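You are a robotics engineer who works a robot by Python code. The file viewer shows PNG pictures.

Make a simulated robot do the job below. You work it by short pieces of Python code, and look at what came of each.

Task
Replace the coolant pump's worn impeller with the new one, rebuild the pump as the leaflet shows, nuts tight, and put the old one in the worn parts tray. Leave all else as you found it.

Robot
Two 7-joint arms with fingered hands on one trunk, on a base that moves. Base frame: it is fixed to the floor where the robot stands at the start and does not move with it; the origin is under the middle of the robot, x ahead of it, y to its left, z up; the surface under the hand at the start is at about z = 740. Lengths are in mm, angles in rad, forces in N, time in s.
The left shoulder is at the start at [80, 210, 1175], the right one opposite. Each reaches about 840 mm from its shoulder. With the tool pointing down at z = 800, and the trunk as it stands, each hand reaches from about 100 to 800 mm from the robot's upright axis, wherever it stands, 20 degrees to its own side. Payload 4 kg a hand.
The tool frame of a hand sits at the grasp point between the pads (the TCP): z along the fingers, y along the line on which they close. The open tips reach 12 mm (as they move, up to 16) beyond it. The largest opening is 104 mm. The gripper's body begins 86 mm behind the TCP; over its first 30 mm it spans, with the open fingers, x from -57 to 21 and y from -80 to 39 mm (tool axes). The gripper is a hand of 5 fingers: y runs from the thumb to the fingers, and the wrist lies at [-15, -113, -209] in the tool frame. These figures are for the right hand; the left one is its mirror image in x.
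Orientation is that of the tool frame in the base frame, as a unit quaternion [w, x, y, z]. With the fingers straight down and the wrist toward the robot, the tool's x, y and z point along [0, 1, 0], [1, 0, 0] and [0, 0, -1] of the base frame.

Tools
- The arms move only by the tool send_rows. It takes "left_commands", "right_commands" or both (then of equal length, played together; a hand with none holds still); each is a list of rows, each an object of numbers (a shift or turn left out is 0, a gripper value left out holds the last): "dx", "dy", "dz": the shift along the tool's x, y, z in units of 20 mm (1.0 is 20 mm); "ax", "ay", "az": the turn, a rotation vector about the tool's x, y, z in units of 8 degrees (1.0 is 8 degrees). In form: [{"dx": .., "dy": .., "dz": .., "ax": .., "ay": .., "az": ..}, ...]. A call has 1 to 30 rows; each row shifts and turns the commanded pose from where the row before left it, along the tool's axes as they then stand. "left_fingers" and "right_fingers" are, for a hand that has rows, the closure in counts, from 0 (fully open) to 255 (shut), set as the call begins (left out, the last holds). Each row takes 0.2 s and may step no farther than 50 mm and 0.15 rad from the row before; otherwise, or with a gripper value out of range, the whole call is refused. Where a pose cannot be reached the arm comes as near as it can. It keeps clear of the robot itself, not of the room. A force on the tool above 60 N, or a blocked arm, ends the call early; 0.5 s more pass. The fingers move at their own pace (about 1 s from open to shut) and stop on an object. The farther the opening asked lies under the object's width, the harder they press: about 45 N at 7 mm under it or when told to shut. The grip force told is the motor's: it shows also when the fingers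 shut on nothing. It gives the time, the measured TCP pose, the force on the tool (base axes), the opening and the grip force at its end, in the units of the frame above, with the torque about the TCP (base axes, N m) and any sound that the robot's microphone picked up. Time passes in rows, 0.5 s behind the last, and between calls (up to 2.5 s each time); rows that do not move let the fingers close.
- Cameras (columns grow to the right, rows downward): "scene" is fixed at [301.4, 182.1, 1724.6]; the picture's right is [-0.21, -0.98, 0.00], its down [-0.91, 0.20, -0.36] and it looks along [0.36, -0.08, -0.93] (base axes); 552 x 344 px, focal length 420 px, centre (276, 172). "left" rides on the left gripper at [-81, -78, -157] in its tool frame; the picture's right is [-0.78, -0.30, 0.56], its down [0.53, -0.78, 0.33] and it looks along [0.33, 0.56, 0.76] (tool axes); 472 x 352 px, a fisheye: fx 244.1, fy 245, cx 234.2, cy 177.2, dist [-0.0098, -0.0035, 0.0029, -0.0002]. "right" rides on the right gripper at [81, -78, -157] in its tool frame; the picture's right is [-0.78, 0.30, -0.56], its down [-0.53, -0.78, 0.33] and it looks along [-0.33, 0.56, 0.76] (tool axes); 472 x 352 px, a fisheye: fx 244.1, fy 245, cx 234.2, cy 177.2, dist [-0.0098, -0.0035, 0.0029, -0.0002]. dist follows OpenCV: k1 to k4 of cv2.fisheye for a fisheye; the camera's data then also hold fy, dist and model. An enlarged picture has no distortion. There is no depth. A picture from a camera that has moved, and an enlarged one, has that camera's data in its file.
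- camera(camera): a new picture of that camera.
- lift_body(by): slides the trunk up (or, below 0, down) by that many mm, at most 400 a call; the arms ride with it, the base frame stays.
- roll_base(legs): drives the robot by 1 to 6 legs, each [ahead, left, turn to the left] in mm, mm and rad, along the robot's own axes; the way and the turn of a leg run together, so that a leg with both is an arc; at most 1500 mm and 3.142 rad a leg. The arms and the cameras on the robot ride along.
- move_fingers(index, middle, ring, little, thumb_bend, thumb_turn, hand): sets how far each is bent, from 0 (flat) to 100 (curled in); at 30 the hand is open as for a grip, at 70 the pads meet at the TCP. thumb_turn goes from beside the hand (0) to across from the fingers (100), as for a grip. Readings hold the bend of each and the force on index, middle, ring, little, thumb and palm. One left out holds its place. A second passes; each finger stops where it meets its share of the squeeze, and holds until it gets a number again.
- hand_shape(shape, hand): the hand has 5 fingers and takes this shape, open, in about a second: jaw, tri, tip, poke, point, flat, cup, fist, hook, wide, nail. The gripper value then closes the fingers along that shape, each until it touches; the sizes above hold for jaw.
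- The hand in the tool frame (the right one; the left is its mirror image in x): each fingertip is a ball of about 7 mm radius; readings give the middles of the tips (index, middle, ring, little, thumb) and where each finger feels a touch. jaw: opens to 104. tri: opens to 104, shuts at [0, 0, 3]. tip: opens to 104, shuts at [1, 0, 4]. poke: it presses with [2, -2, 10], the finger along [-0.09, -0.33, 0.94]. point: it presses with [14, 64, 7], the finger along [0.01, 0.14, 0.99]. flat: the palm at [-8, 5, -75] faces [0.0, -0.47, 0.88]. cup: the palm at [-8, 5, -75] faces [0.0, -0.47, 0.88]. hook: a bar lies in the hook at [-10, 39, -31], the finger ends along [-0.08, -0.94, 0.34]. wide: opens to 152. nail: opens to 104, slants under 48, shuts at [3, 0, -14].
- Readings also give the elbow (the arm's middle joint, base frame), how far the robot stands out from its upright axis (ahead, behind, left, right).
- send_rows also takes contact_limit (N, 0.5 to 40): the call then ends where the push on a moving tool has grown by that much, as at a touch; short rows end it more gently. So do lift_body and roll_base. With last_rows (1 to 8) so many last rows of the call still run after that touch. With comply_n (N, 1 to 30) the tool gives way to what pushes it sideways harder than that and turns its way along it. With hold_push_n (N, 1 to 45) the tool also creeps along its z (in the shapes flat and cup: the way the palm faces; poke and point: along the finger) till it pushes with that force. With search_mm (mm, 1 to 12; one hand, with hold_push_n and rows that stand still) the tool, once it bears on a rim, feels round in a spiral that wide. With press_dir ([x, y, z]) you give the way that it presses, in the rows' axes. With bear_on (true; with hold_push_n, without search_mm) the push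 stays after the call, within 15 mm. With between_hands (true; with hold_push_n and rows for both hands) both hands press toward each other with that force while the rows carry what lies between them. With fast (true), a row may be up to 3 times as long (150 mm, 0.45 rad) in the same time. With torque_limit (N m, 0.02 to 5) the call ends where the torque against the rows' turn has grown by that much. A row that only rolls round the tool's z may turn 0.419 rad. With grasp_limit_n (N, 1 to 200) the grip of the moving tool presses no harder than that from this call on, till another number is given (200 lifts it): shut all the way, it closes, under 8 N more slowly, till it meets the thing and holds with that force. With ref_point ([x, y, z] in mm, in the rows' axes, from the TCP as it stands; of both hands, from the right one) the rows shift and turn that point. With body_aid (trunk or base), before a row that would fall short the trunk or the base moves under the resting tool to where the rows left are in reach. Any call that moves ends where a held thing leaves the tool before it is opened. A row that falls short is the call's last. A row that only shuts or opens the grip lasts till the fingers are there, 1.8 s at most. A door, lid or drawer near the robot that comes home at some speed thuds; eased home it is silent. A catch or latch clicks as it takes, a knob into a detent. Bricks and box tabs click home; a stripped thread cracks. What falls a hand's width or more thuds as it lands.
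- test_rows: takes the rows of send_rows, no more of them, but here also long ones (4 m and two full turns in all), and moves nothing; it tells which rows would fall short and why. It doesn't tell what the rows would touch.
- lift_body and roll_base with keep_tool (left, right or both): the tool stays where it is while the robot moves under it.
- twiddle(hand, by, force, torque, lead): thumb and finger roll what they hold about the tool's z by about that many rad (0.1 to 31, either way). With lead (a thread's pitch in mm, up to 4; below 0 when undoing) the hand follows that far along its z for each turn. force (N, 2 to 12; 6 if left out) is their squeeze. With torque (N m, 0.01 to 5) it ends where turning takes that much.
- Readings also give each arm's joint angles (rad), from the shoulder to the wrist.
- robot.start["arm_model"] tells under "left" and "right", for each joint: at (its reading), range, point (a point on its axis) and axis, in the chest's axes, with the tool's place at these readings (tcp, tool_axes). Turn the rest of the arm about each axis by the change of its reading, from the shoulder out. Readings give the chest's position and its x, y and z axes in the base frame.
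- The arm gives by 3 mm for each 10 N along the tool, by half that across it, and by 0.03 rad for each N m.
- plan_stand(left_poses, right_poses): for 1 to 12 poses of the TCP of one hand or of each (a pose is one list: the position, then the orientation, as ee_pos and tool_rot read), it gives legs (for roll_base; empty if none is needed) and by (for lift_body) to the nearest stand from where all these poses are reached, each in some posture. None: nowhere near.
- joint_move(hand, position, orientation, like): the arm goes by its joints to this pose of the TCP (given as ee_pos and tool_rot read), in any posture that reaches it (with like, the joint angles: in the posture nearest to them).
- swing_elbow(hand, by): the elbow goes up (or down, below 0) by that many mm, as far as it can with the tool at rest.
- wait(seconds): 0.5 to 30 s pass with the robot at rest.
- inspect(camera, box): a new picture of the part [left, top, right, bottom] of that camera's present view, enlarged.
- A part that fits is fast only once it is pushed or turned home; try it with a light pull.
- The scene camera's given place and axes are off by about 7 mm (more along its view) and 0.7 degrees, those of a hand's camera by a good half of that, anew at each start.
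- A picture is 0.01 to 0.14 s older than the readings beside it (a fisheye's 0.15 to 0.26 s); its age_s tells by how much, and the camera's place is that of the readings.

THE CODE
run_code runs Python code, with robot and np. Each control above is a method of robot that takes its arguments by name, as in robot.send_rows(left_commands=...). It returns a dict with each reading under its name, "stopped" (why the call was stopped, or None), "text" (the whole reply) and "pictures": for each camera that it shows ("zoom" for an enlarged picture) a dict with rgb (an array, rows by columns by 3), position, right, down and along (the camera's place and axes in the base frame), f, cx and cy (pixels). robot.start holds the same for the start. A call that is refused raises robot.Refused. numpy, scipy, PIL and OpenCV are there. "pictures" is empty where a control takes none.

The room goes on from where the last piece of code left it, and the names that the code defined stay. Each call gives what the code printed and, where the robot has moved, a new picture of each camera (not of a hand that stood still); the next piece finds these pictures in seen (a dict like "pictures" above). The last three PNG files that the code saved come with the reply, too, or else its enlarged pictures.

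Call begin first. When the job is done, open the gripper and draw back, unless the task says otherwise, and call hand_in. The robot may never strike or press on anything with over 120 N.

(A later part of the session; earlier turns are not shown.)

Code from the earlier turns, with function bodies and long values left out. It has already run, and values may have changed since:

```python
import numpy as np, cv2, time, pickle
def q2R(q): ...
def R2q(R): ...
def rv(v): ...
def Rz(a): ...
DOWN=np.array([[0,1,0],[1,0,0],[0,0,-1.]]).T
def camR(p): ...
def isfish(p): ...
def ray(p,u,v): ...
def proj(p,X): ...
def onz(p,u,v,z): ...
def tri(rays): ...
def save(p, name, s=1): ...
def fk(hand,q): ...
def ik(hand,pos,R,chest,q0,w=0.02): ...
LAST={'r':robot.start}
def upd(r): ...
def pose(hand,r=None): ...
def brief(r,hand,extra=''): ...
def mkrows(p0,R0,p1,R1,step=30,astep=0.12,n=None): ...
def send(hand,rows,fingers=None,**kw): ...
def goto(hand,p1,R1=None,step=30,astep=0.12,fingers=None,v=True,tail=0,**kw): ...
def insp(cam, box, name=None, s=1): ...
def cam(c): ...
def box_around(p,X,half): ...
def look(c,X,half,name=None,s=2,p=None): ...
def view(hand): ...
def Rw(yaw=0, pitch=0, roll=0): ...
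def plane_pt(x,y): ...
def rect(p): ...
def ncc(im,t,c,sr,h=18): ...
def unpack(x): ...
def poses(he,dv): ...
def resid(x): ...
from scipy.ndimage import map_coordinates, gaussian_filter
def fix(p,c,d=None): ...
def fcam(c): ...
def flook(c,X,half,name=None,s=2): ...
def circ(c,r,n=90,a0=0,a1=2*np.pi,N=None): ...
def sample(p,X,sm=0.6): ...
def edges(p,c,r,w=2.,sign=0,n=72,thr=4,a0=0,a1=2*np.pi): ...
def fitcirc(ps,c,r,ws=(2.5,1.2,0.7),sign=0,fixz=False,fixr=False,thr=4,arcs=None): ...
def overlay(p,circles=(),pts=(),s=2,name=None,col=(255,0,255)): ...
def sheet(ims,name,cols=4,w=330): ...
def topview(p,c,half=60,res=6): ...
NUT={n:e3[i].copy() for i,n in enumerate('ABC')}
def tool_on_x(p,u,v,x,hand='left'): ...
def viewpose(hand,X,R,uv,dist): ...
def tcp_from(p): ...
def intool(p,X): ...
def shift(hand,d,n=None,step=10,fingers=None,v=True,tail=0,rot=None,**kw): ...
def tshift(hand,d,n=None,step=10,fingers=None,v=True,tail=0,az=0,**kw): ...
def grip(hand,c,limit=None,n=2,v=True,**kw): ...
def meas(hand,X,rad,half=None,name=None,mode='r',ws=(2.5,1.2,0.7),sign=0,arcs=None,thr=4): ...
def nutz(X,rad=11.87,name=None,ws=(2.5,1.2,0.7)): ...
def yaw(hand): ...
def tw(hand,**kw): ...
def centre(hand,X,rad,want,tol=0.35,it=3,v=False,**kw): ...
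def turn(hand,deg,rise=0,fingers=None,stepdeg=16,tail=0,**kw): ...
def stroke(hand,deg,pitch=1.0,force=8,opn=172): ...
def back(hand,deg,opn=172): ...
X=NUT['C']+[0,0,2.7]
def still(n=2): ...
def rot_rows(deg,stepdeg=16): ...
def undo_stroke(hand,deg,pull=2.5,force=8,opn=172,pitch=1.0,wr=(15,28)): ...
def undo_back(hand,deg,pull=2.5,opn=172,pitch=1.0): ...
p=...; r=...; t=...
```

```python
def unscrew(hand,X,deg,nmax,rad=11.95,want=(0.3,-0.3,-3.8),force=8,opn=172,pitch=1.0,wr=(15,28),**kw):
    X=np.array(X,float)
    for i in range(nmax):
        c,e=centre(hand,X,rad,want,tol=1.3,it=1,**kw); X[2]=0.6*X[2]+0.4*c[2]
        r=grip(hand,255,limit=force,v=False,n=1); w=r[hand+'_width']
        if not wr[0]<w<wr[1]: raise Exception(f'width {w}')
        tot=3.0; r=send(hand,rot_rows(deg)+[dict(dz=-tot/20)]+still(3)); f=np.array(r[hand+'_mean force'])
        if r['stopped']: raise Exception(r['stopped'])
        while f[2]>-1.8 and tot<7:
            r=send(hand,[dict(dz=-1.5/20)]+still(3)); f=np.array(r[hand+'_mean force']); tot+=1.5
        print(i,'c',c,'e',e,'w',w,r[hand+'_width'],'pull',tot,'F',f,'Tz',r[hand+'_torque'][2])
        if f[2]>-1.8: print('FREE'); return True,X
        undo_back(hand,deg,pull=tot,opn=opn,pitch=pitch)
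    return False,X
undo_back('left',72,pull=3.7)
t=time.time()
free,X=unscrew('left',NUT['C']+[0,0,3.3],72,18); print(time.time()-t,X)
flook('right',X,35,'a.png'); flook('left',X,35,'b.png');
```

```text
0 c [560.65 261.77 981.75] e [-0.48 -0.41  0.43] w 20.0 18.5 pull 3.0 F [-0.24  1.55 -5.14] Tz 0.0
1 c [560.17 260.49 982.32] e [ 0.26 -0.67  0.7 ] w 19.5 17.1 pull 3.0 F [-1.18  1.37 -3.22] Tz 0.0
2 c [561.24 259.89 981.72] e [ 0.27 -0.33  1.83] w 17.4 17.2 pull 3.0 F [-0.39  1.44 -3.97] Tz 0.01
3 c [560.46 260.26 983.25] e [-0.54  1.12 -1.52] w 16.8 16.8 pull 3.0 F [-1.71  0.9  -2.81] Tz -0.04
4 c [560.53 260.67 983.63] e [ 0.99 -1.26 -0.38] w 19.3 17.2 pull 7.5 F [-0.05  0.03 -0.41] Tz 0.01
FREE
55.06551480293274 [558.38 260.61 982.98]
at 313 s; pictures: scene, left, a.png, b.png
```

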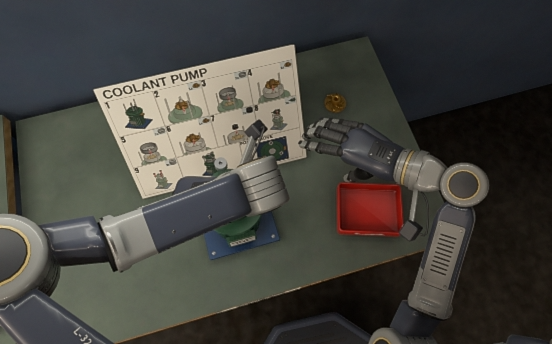

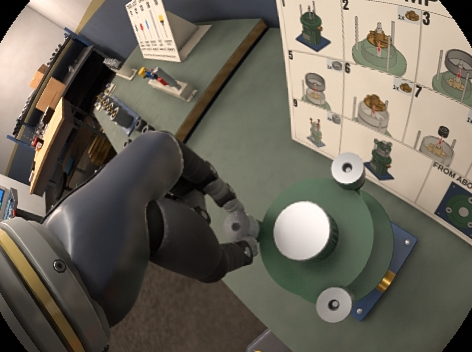

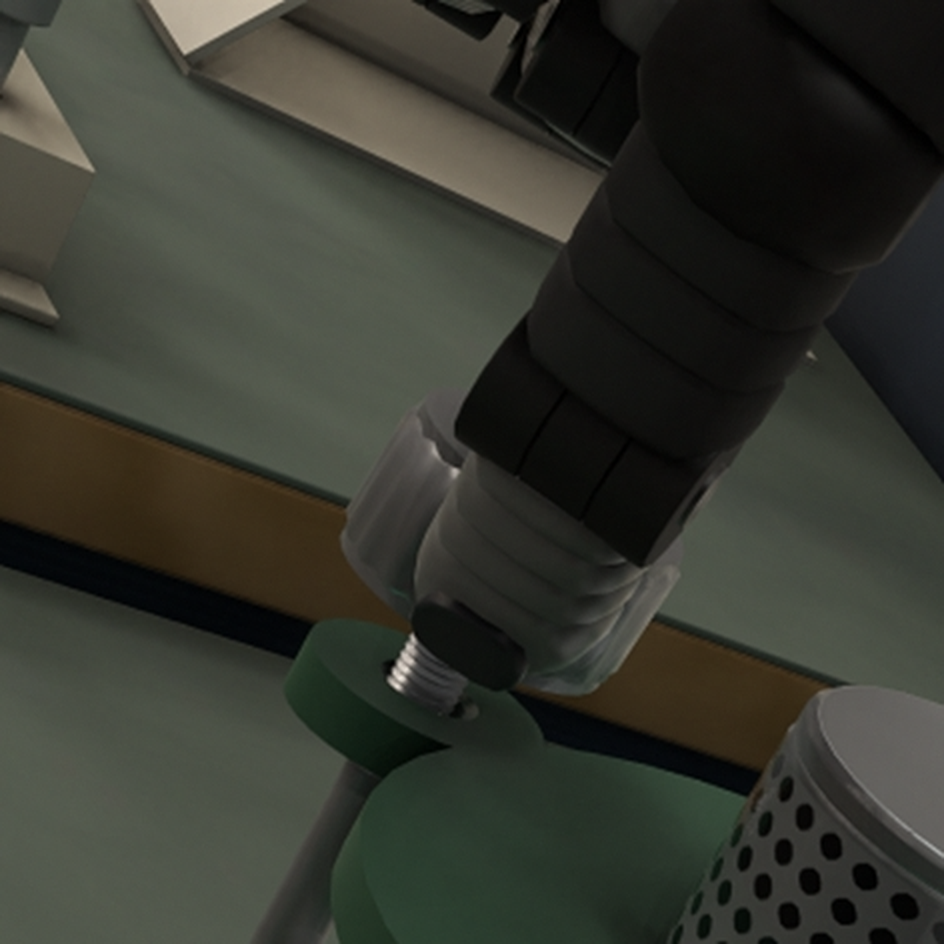

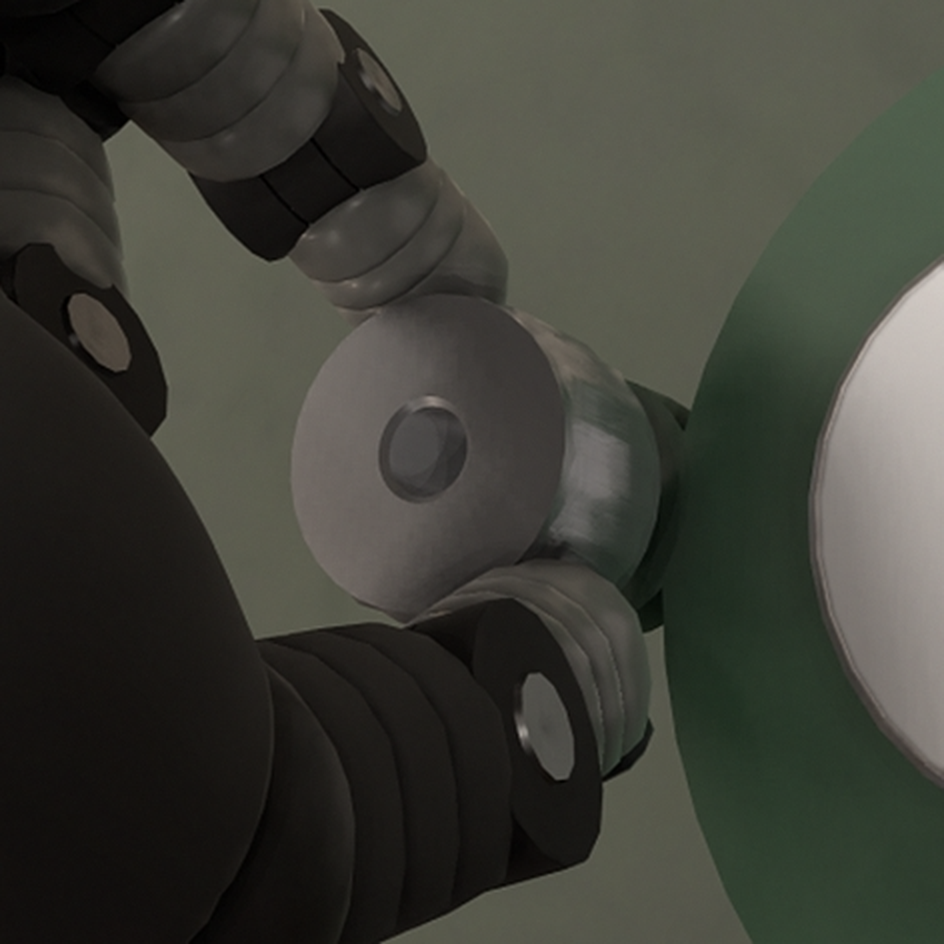

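```python
tshift('left',[0,0,-35],step=8)
r=send('left',rot_rows(-67,10)+still(2)); brief(r,'left')
P,R=pose('left'); c,t,p=meas('left',P+[0,0,3],11.95,half=30,name='b.png')
flook('right',NUT['C']+[0,0,12],45,'a.png')
goto('left',[460,400,1020],DOWN); goto('left',[460,400,790],DOWN,step=25)
S=fcam('scene')
for n,uv in dict(div0=(17,130),div1=(22,230),div2=(30,335),leafL=(143,197),leafR=(304,158)).items(): print(n,onz(S,*uv,738))
```

```text
t=314.9 left p=[ 561.3  259.  1020.9] rot=[-0.17  0.   66.93] F=[ 0.  -0.3 -0.3] T=[-0.02 -0.04  0.01] w=17.2 g=3.4 ff=[3.0, 0.1, 0.0, 0.0, 3.0, 0.1] stop=None 
 t=316.9 left p=[ 560.2  258.8 1021.8] rot=[-0.16 -0.16 -0.16] F=[-0.4  0.7 -0.2] T=[-0.02  0.01 -0.03] w=17.2 g=3.7 ff=[3.0, 0.1, 0.0, 0.0, 3.0, 0.0] stop=None 
meas left: c=[ 557.07  259.51 1026.42] r=11.95 q=0.90 n=67 tool=[ 0.12 -3.59 -5.48]
 t=318.5 left p=[ 458.4  401.  1021.1] rot=[-0.08  0.24  0.  ] F=[ 0.  -0.6 -0.4] T=[ 0.02 -0.04  0.01] w=17.2 g=4.0 ff=[3.0, 0.0, 0.0, 0.0, 3.0, 0.0] stop=None 
 t=321.4 left p=[462.4 400.4 788.8] rot=[0.24 0.24 0.  ] F=[ 0.7  0.1 -0.2] T=[0.03 0.02 0.02] w=18.6 g=3.3 ff=[3.3, 0.0, 0.0, 0.0, 3.5, 0.1] stop=None 
div0 [954.76 743.6  738.  ]
div1 [675.56 727.96 738.  ]
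div2 [430.36 708.37 738.  ]
leafL [698.79 435.23 738.  ]
leafR [718.54  19.71 738.  ]
at 321 s; pictures: scene, left, b.png, a.png
```

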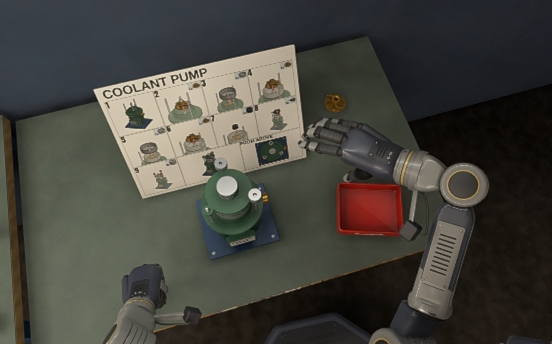

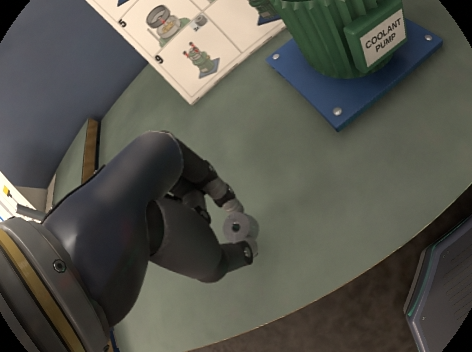

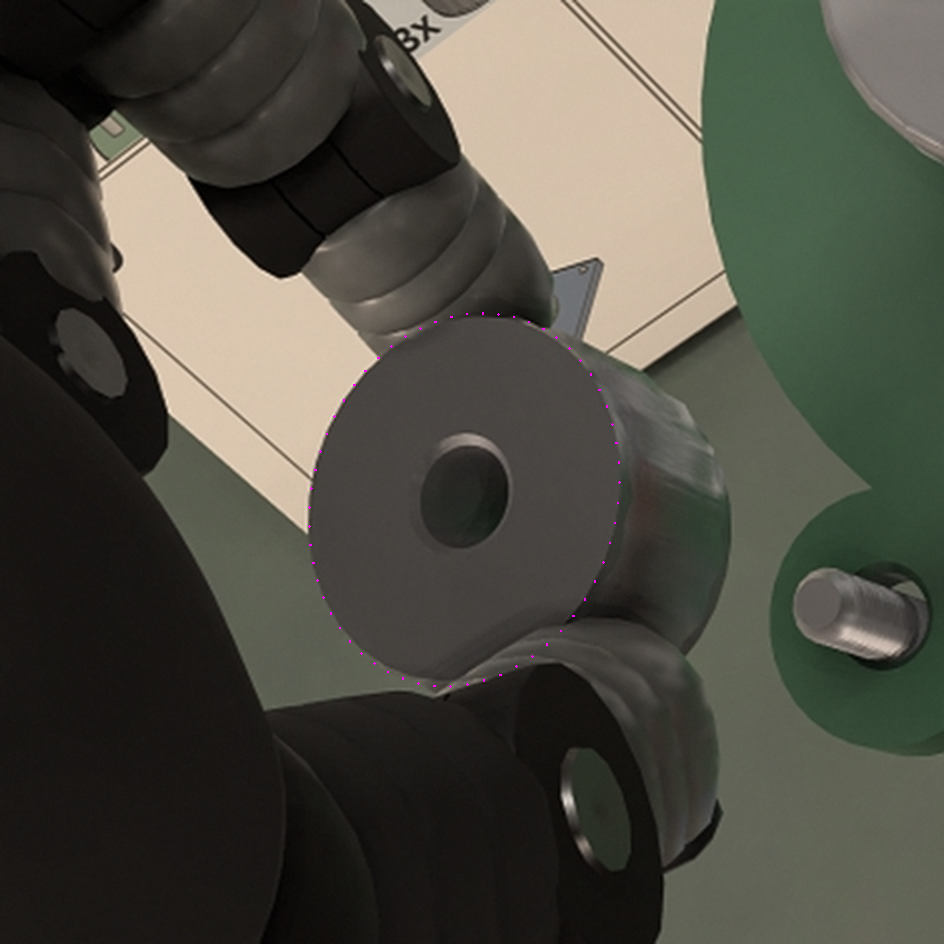

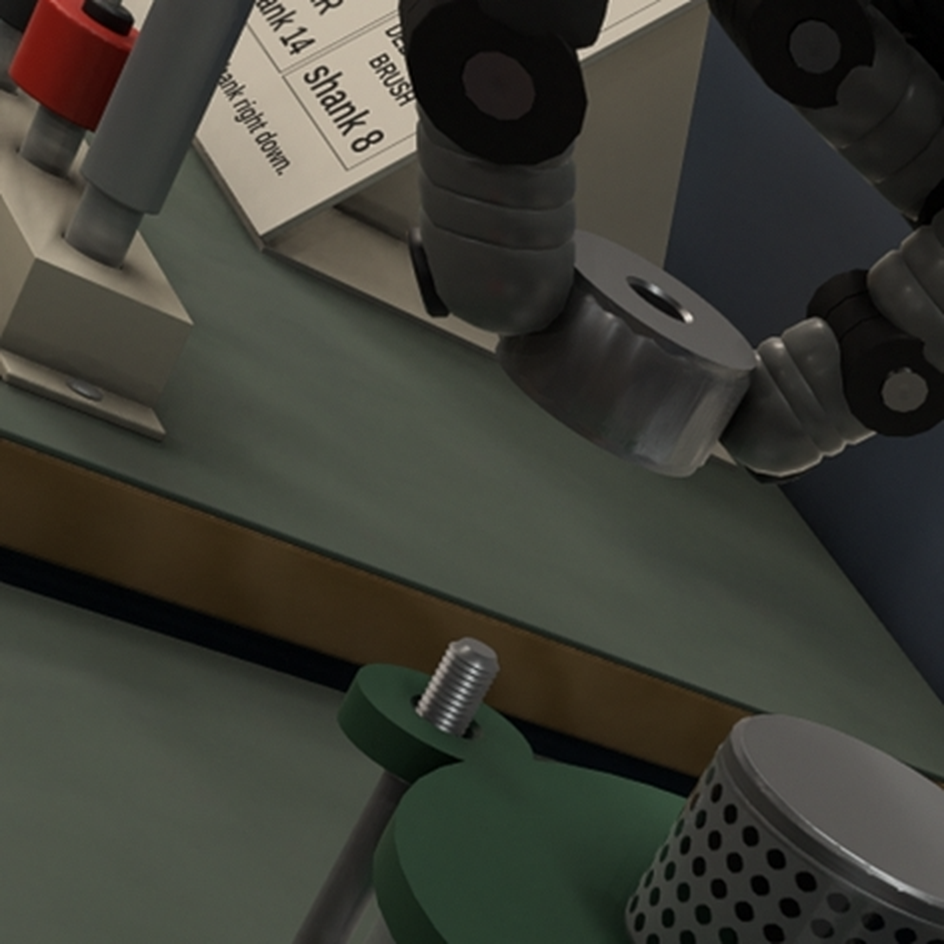

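```python
r=tshift('left',[0,0,25],contact_limit=3)
r=tshift('left',[0,0,22],step=1.5,contact_limit=2.5)
P,R=pose('left'); c,t,p=meas('left',P+[-3,0,5],11.95,half=30,name='b.png')
```

```text
t=322.8 left p=[461.8 401.4 765.3] rot=[0.24 0.24 0.  ] F=[-0.2 -0.7 -1.2] T=[ 0.05  0.   -0.02] w=18.6 g=4.0 ff=[3.4, 0.1, 0.0, 0.0, 3.4, 0.0] stop=None 
 t=325.2 left p=[459.9 401.3 753.6] rot=[0.24 0.24 0.  ] F=[-0.3  0.3 -0.1] T=[ 0.04  0.02 -0.03] w=19.5 g=4.3 ff=[4.0, 0.1, 0.1, 0.0, 3.9, 0.1] stop=stopped in row 10 (left hand): the force on the tool changed by as much as was asked; the commanded pose now lies on the row's line, as far along as the tool got 
meas left: c=[458.94 404.11 755.97] r=11.95 q=0.89 n=72 tool=[ 2.68 -1.88 -3.26]
at 325 s; pictures: scene, left, b.png
```

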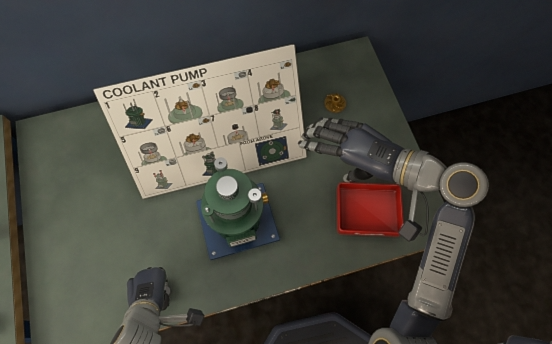

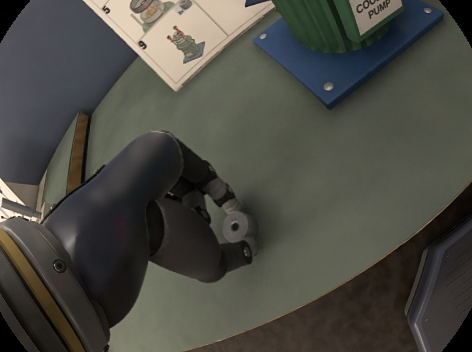

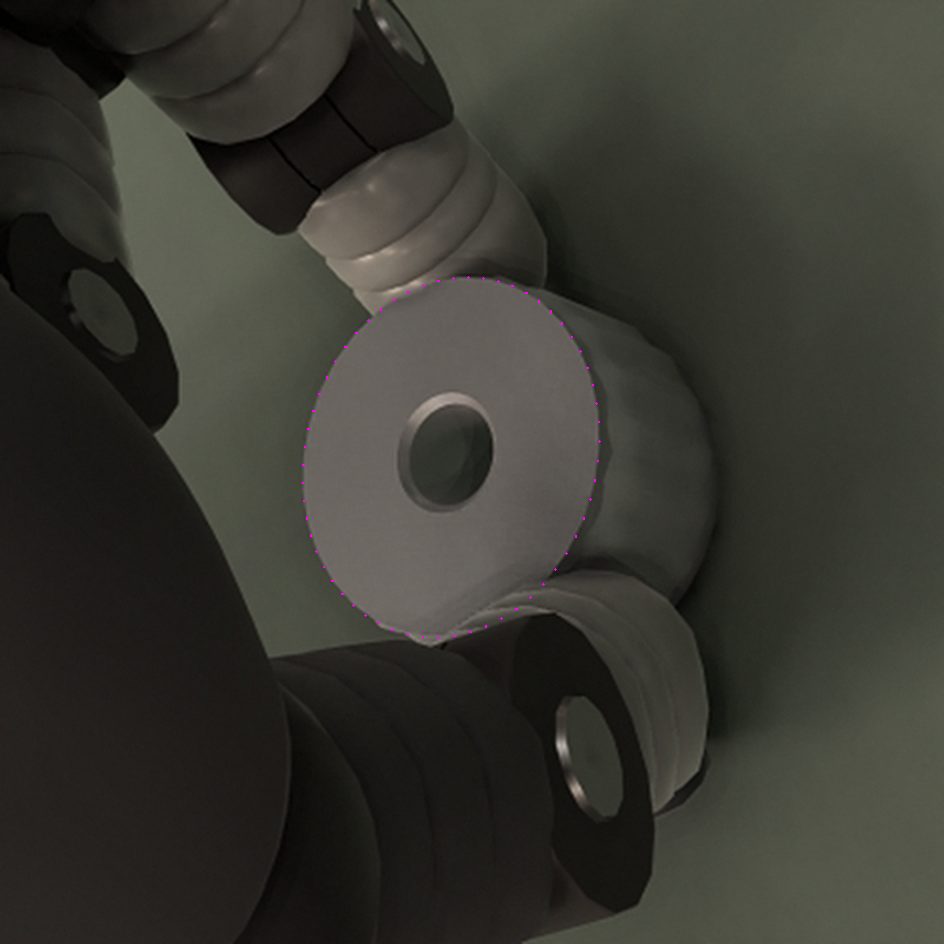

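```python
r=tshift('left',[0,0,1.2],tail=3); print(r['left_mean force'])
if r['left_mean force'][2]>0.5:
    grip('left',165,v=False); tshift('left',[0,0,-30],step=8,tail=1)
    c,t,p=meas('left',[459,404,756],11.95,half=30,name='b.png'); PARK={'C':c}
    goto('left',[470,400,1020],DOWN,step=30)
    goto('left',NUT['B']+[0,0,40],Rw(-55))
    print(LAST['r']['left_joint angles'])
    flook('right',NUT['B']+[0,0,12],60,'a.png')
```

```text
t=326.6 left p=[460.3 401.  753.2] rot=[0.24 0.24 0.  ] F=[-1.1 -0.5  1.4] T=[0.04 0.01 0.  ] w=19.1 g=4.1 ff=[4.5, 0.1, 0.1, 0.1, 5.4, 0.0] stop=None 
[-0.61, 0.13, 1.61]
 t=329.3 left p=[461.2 400.9 780.6] rot=[0.24 0.24 0.  ] F=[ 0.5 -0.1  0.2] T=[-0.03 -0.01  0.02] w=38.9 g=0.0 ff=[0.0, 0.0, 0.1, 0.1, 0.1, 0.0] stop=None 
meas left: c=[459.19 404.03 758.02] r=11.95 q=0.96 n=67 tool=[ 3.18 -2.35 24.89]
 t=332.4 left p=[ 469.7  400.3 1020.9] rot=[ 0.16 -0.16  0.08] F=[ 0.6 -0.9 -0.1] T=[ 0.04  0.   -0.01] w=38.9 g=0.1 ff=[0.1, 0.0, 0.0, 0.0, 0.0, 0.1] stop=None 
 t=334.8 left p=[ 564.4  165.7 1020.2] rot=[ -0.08   0.08 -54.98] F=[ 0.  -0.2  0.2] T=[ 0.01 -0.01  0.01] w=38.9 g=0.2 ff=[0.1, 0.0, 0.0, 0.0, 0.0, 0.0] stop=None 
[0.88, 1.67, -1.702, 1.859, 1.621, -0.771, 0.014]
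at 335 s; pictures: scene, left, b.png, a.png
```

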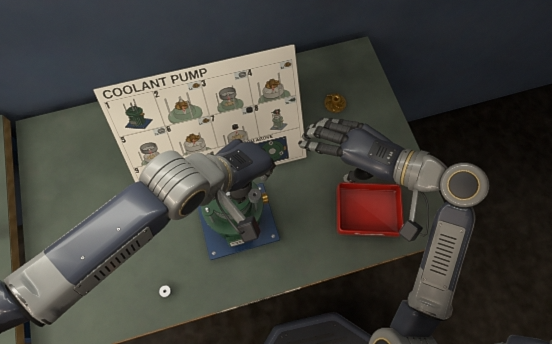

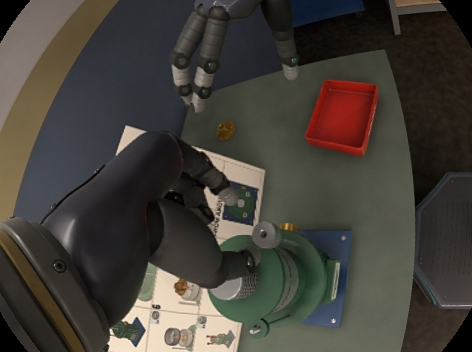

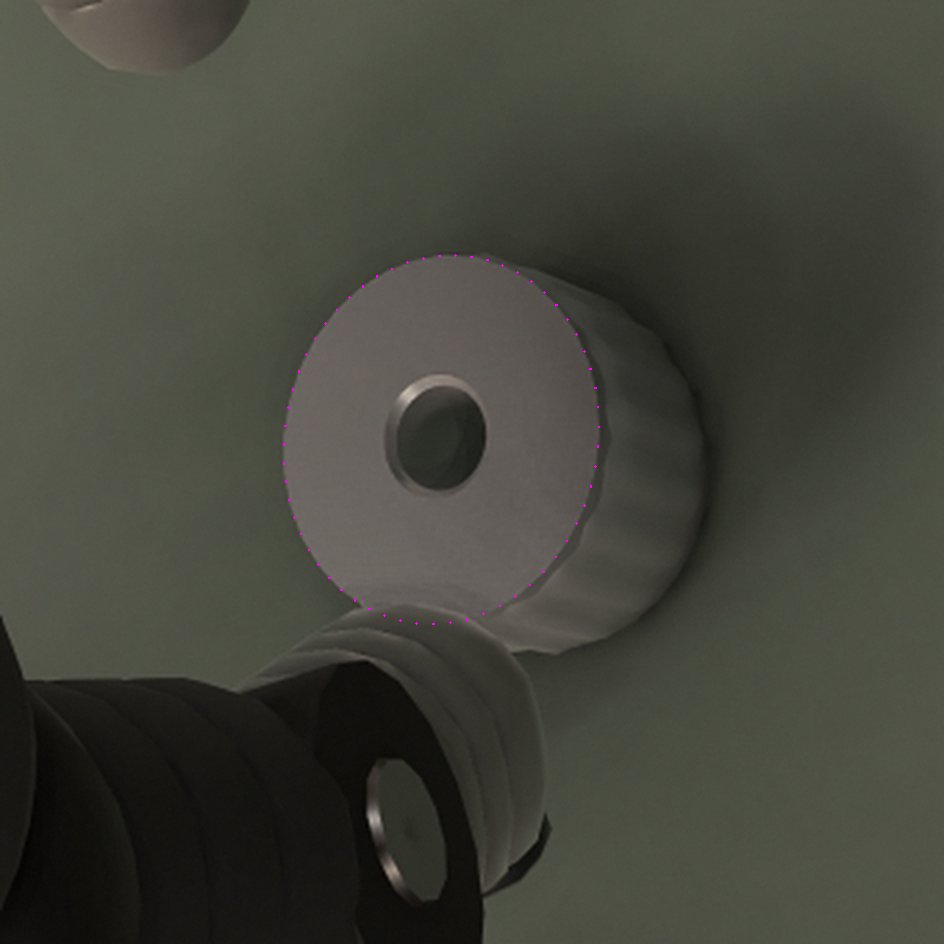

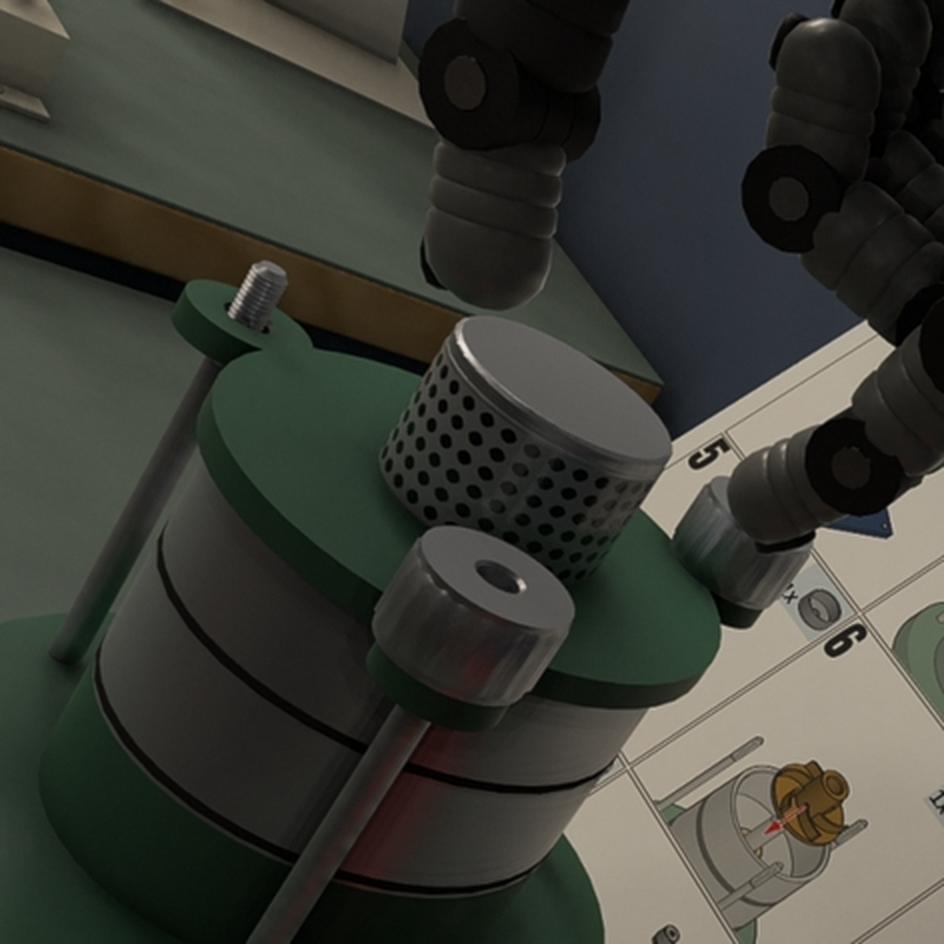

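```python
grip('left',172,v=False)
send('left',rot_rows(25)+still(1))
X=NUT['B'].copy()
centre('left',X,11.95,[0.3,-0.3,18],v=True,it=1)
centre('left',X,11.95,[0.3,-0.3,-3.8],v=True,tol=1.0,it=2)
r=grip('left',255,limit=15)
def tq(hand,n=4):
    T=[upd(robot.wait(seconds=0.5))[hand+'_torque'][2] for i in range(n)]; return round(float(np.mean(T)),3)
print('rest',tq('left'))
for d in [-2,-2,-2,-2,-2,2,2,2,2,2,2,2,2,2,2,2]:
    r=send('left',rot_rows(d)); t_=tq('left',3); print(d,round(yaw('left'),1),t_,r['left_fingertips'][0],r['left_fingertips'][4],r['stopped'])
    if t_>0.2 and d<0: print('enough'); break
flook('right',X,40,'a.png');
```

```text
centre [567.06 166.81 979.05] [ 0.91 -0.12 24.99] 0.93
   centre [567.38 167.06 977.6 ] [ 0.04  0.75 22.  ] 0.89
   centre [567.14 167.56 977.14] [-0.4   0.43  0.62] 0.9
grip t=341.0 left p=[566.1 167.4 972.2] rot=[ -0.25  -0.25 -29.74] F=[ 0.7 -1.1  0.5] T=[-0.01  0.    0.03] w=18.8 g=14.8 ff=[13.3, 0.1, 0.0, 0.0, 12.5, 0.0] stop=None 
   tips [[0.2, 15.8, 4.6], [9.4, -3.4, -54.6], [25.3, -7.0, -62.4], [35.9, -7.9, -66.6], [-0.2, -16.9, 2.1]]
rest 0.015
-2 -31.8 0.017 [0.2, 15.8, 4.6] [-1.3, -16.8, 1.8] None
-2 -33.7 0.027 [0.2, 15.8, 4.6] [-1.3, -16.8, 1.8] None
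-2 -35.7 0.047 [0.4, 14.6, 3.7] [-0.8, -16.9, 2.4] None
-2 -37.7 0.013 [0.4, 14.6, 3.7] [0.3, -16.5, 2.5] None
-2 -39.8 0.047 [0.4, 14.6, 3.7] [-1.3, -16.9, 1.6] None
2 -37.8 0.023 [0.4, 14.6, 3.7] [0.2, -17.1, 3.0] None
2 -36.0 0.02 [0.4, 14.6, 3.7] [0.2, -17.1, 3.0] None
2 -33.9 -0.01 [0.4, 14.6, 3.7] [0.8, -16.7, 2.7] None
2 -31.9 -0.033 [0.3, 14.7, 3.9] [0.7, -17.1, 1.8] None
2 -30.0 -0.033 [0.3, 14.7, 3.9] [-1.6, -16.3, 1.9] None
2 -28.2 -0.043 [0.3, 14.7, 3.9] [-0.4, -16.1, 2.3] None
2 -26.0 -0.033 [-0.4, 14.6, 4.3] [-0.4, -16.1, 2.3] None
2 -24.1 0.0 [0.1, 15.6, 4.5] [-0.4, -16.1, 2.3] None
2 -22.0 -0.053 [-0.3, 13.8, 4.0] [0.1, -17.0, 2.4] None
2 -20.1 -0.027 [-0.5, 13.1, 3.9] [0.1, -17.0, 2.4] None
2 -18.2 -0.017 [-0.5, 13.1, 3.9] [0.1, -17.0, 2.4] None
at 375 s; pictures: scene, left, a.png
```

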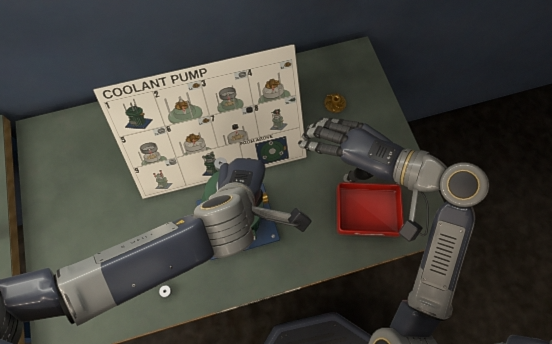

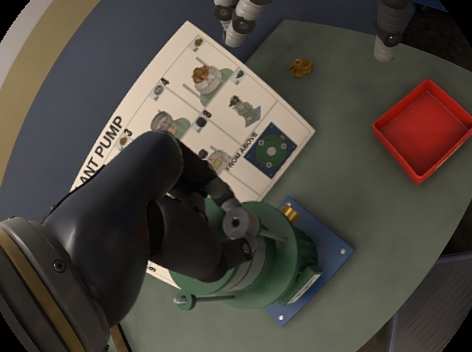

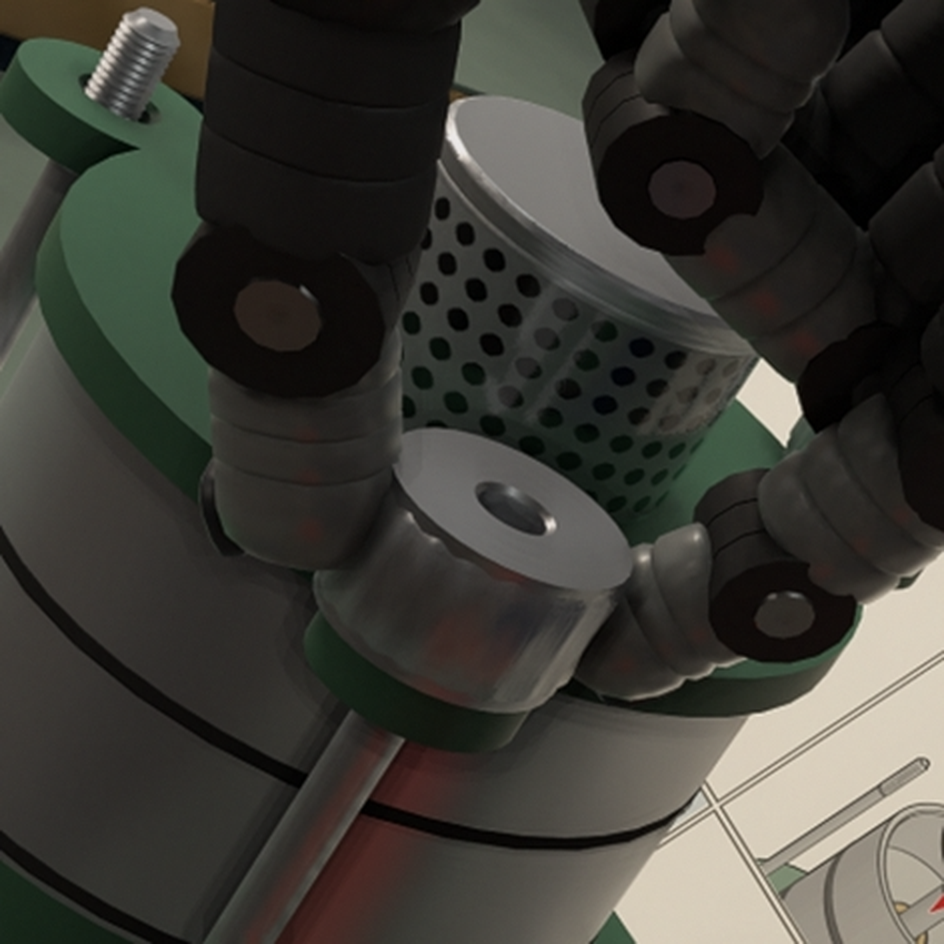

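```python
for d in [-12,-8,-8,-8,-8]:
    r=send('left',rot_rows(d,4),torque_limit=0.15); t_=tq('left',5); print(d,round(yaw('left'),1),t_,r['stopped'])
    if t_>0.12 or r['stopped']: print('enough'); break
y=yaw('left')
for k in range(7):
    d=min(10,8-yaw('left'))
    if d<2: break
    r=send('left',rot_rows(d,5)); t_=tq('left',5); print(d,round(yaw('left'),1),t_,r['stopped'],r['left_width'])
```

```text
-12 -29.8 0.034 None
-8 -37.8 0.016 None
-8 -45.8 0.028 None
-8 -53.9 0.022 None
-8 -61.6 0.056 None
10 -52.3 -0.022 None 15.6
10 -41.8 -0.052 None 14.4
10 -32.0 -0.034 None 14.3
10 -21.8 -0.034 None 13.2
10 -12.1 -0.02 None 13.5
10 -2.1 -0.026 None 13.0
10 8.0 -0.024 None 14.1
at 415 s; pictures: scene, left
```

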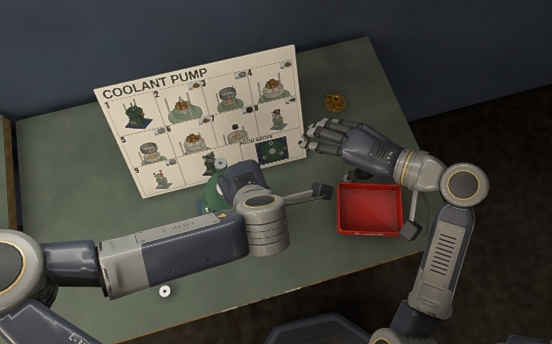

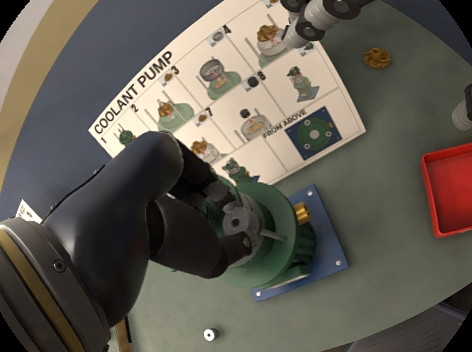

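```python
grip('left',172,limit=8,v=False); send('left',rot_rows(-70,20)+still(1)); print(yaw('left'))
t=time.time()
free,X=unscrew('left',NUT['B'],70,26,want=(0.3,-0.3,-3.3)); print(time.time()-t,X)
flook('right',X,35,'a.png'); flook('left',X,35,'b.png');
```

```text
-61.871840728039686
0 c [566.65 165.08 980.1 ] e [-0.64  1.05 -1.57] w 18.2 16.7 pull 3.0 F [ 0.26  2.04 -4.68] Tz 0.0
1 c [566.3  164.86 978.61] e [-0.74  0.28 -0.09] w 16.5 15.7 pull 3.0 F [-0.5   2.01 -4.71] Tz -0.01
2 c [566.32 165.6  979.2 ] e [-0.31 -0.32 -0.43] w 17.4 17.5 pull 3.0 F [-0.67  1.5  -5.13] Tz -0.05
3 c [566.77 164.97 980.07] e [-0.56 -0.4  -0.29] w 19.7 17.9 pull 3.0 F [-0.48  2.13 -4.92] Tz -0.03
4 c [568.36 166.9  979.3 ] e [-0.33 -0.22 -0.35] w 19.5 20.5 pull 3.0 F [-1.96  4.85 -4.27] Tz -0.06
5 c [566.96 165.44 980.32] e [-0.83  0.31 -0.81] w 20.9 17.5 pull 3.0 F [-0.26  1.   -5.68] Tz -0.02
6 c [566.21 165.87 977.75] e [-1.27  0.47  1.7 ] w 18.0 17.5 pull 3.0 F [ 0.68  0.27 -3.67] Tz -0.05
7 c [566.55 165.46 980.84] e [ 3.   -0.52 -3.24] w 19.5 15.9 pull 3.0 F [-1.67  5.04 -3.89] Tz -0.05
8 c [566.69 166.57 980.23] e [-2.6   0.21  0.5 ] w 15.4 15.1 pull 3.0 F [ 1.9   1.24 -4.03] Tz 0.02
9 c [566.46 167.63 982.01] e [0.65 0.02 1.29] w 19.0 18.7 pull 3.0 F [ 1.42  0.11 -4.03] Tz 0.0
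10 c [566.25 167.17 982.2 ] e [0.54 0.66 1.42] w 16.4 16.2 pull 3.0 F [-0.11  2.45 -2.38] Tz -0.04
11 c [566.47 166.2  979.81] e [ 0.08 -0.3  -0.23] w 19.5 16.6 pull 3.0 F [-0.16  2.06 -3.44] Tz -0.02
Traceback (most recent call last):
  File "code36", line 4, in <module>
    free,X=unscrew('left',NUT['B'],70,26,want=(0.3,-0.3,-3.3)); print(time.time()-t,X)
           ~~~~~~~^^^^^^^^^^^^^^^^^^^^^^^^^^^^^^^^^^^^^^^^^^^^
  File "code30", line 5, in unscrew
    c,e=centre(hand,X,rad,want,tol=1.3,it=1,**kw); X[2]=0.6*X[2]+0.4*c[2]
        ~~~~~~^^^^^^^^^^^^^^^^^^^^^^^^^^^^^^^^^^^
  File "code26", line 7, in centre
    if q<0.55: overlay(p,[(c,r1)],name='bad.png'); raise Exception(f'bad fit {q} {c}')
                                                   ^^^^^^^^^^^^^^^^^^^^^^^^^^^^^^^^^^^
Exception: bad fit 0.5423728813559322 [560.17 168.28 989.31]
at 509 s; pictures: scene, left, bad.png
```

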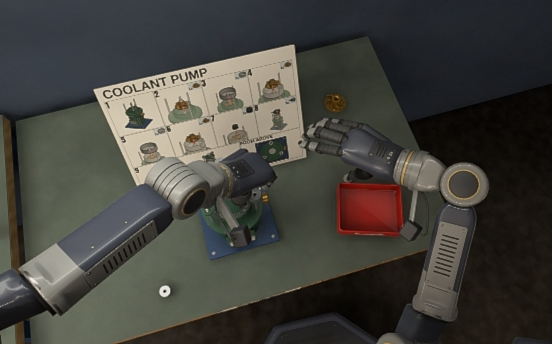

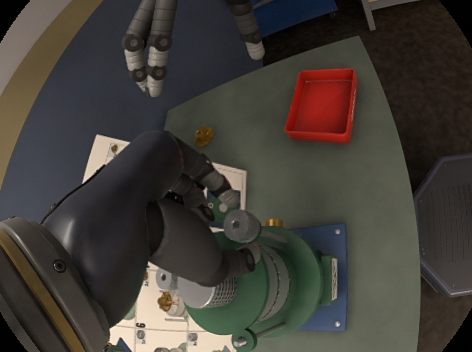

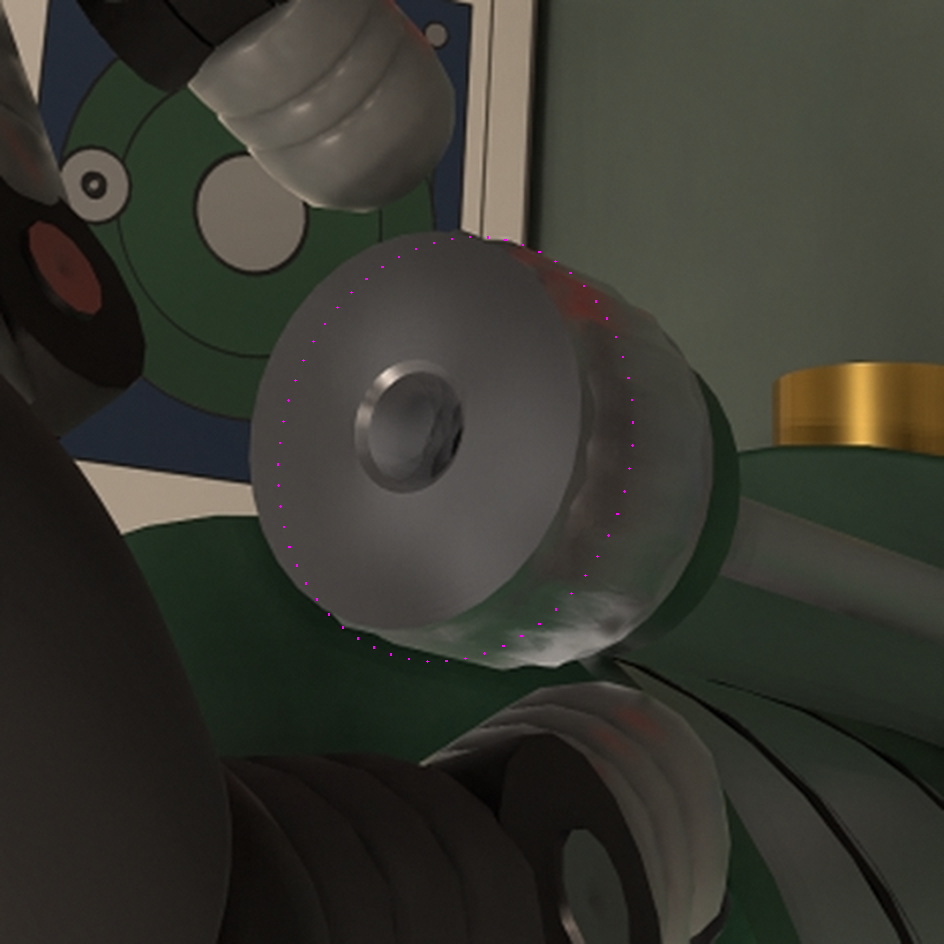

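```python
def coarse(p,X,rad,rng=5,res=4,arc=None,sign=0):
    half=rad+rng+3; n=int(2*half*res); a=(np.arange(n)+0.5)/res-half; A,B=np.meshgrid(a,a,indexing='ij')
    I=sample(p,np.stack([X[0]+A,X[1]+B,0*A+X[2]],-1),0.8)
    I=np.log(np.nan_to_num(I,nan=60)+15); gx_=gaussian_filter(I,(1,1,0),order=(1,0,0)); gy_=gaussian_filter(I,(1,1,0),order=(0,1,0))
    m=int(rng*res); t=np.linspace(*(arc or (0,2*np.pi)),90,endpoint=False); sc=np.zeros((2*m+1,2*m+1))
    for th in t:
        i=int(round((half+rad*np.cos(th))*res-0.5)); j=int(round((half+rad*np.sin(th))*res-0.5))
        gx2=gx_[i-m:i+m+1,j-m:j+m+1]; gy2=gy_[i-m:i+m+1,j-m:j+m+1]
        gr=gx2*np.cos(th)+gy2*np.sin(th); gt=-gx2*np.sin(th)+gy2*np.cos(th)
        g=(np.linalg.norm(gr,axis=2) if sign==0 else sign*gr.mean(2)*1.7)-1.5*np.linalg.norm(gt,axis=2)
        sc+=np.sqrt(np.clip(g,0,0.08))
    i,j=np.unravel_index(sc.argmax(),sc.shape); return np.array(X,float)+[(i-m)/res,(j-m)/res,0]
def findc(p,X,rad,mode='r',rng=5,sign=0,arc=None,thr=3):
    c=coarse(p,X,rad,rng,arc=arc,sign=sign)
    return fitcirc([p],c,rad,ws=(1.0,0.7,0.5),fixr=mode=='r',fixz=mode in('z','rz'),sign=sign,arcs=[arc] if arc else None,thr=thr)
def meas(hand,X,rad,half=None,name=None,mode='r',v=True,**kw):
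    p=flook(hand,X,half or max(26,rad*1.6+5))
    c,r1,q,m=findc(p,X,rad,mode,**kw)
    if name: overlay(p,[(c,r1)],name=name)
    t=intool(p,c) if hand!='scene' else None
    if v: print(f'meas {hand}: c={c} r={r1:.2f} q={q:.2f} n={m} tool={t}')
    LAST['q']=q; LAST['rad']=r1
    return c,t,p
def centre(hand,X,rad,want,tol=0.35,it=3,v=False,**kw):
    for i in range(it):
        c,t,p=meas(hand,X,rad,v=False,**kw); q=LAST['q']
        if q<0.6 or np.linalg.norm(c-X)>7: overlay(p,[(c,rad)],name='bad.png'); raise Exception(f'bad fit {q} {c}')
        e=t-np.array(want)
        if v: print('   centre',c,e,round(q,2))
        if np.abs(e).max()<tol: break
        r=tshift(hand,e,v=False,tail=1,**({'contact_limit':5} if np.linalg.norm(e)>4 else {}))
        if r['stopped']: raise Exception(r['stopped'])
    return c,e
X=NUT['B']+[0,0,2.3]
meas('left',X,11.95,name='c.png'); nutz(X)
t=time.time()
free,X=unscrew('left',X,70,16,want=(0.3,-0.3,-3.3)); print(time.time()-t,X)
flook('right',X,35,'a.png'); flook('left',X,35,'b.png');
```

```text
meas left: c=[567.79 166.02 982.35] r=11.95 q=0.97 n=70 tool=[ 0.91 -0.97 -3.73]
right view: top at [564.99 167.57 980.94] q 0.99
0 c [567.83 166.01 982.28] e [ 0.64 -0.64 -0.37] w 18.9 18.8 pull 3.0 F [ 0.3   2.19 -4.3 ] Tz -0.02
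1 c [566.51 166.25 980.13] e [-0.58 -0.64 -0.79] w 16.4 16.5 pull 3.0 F [ 0.39  2.13 -4.6 ] Tz 0.0
2 c [566.38 166.19 980.64] e [-0.53 -0.48 -1.04] w 17.2 16.6 pull 3.0 F [ 0.3   3.91 -4.07] Tz 0.02
3 c [565.73 165.53 982.35] e [-0.05 -0.76 -0.87] w 19.3 17.2 pull 3.0 F [ 0.46  2.62 -5.05] Tz -0.01
4 c [566.7  165.59 981.88] e [-0.36 -0.9  -0.1 ] w 18.6 16.2 pull 3.0 F [-0.69  2.79 -4.7 ] Tz -0.05
5 c [565.04 165.37 982.26] e [-0.34 -1.47 -0.36] w 20.3 17.1 pull 3.0 F [ 2.17 -0.75 -5.11] Tz -0.03
6 c [567.51 165.22 983.6 ] e [ 1.14  1.18 -2.46] w 19.9 17.7 pull 3.0 F [-0.21  2.09 -4.58] Tz -0.03
7 c [565.22 167.13 983.55] e [-1.21  0.21  2.36] w 20.0 16.5 pull 3.0 F [ 0.44  0.84 -3.52] Tz -0.05
8 c [567.43 165.2  982.27] e [-0.15 -0.5   0.66] w 18.3 17.7 pull 3.0 F [ 0.05  1.88 -5.35] Tz -0.01
9 c [567.06 165.64 982.89] e [ 0.57 -0.25  0.72] w 21.9 20.6 pull 3.0 F [ 0.15  1.93 -4.14] Tz -0.01
10 c [566.95 165.01 983.33] e [ 0.41 -0.56  0.86] w 20.6 19.4 pull 7.5 F [-0.18  0.01 -0.37] Tz -0.02
FREE
129.9166021347046 [565.3  167.37 982.99]
at 587 s; pictures: scene, left, c.png, a.png, b.png
```

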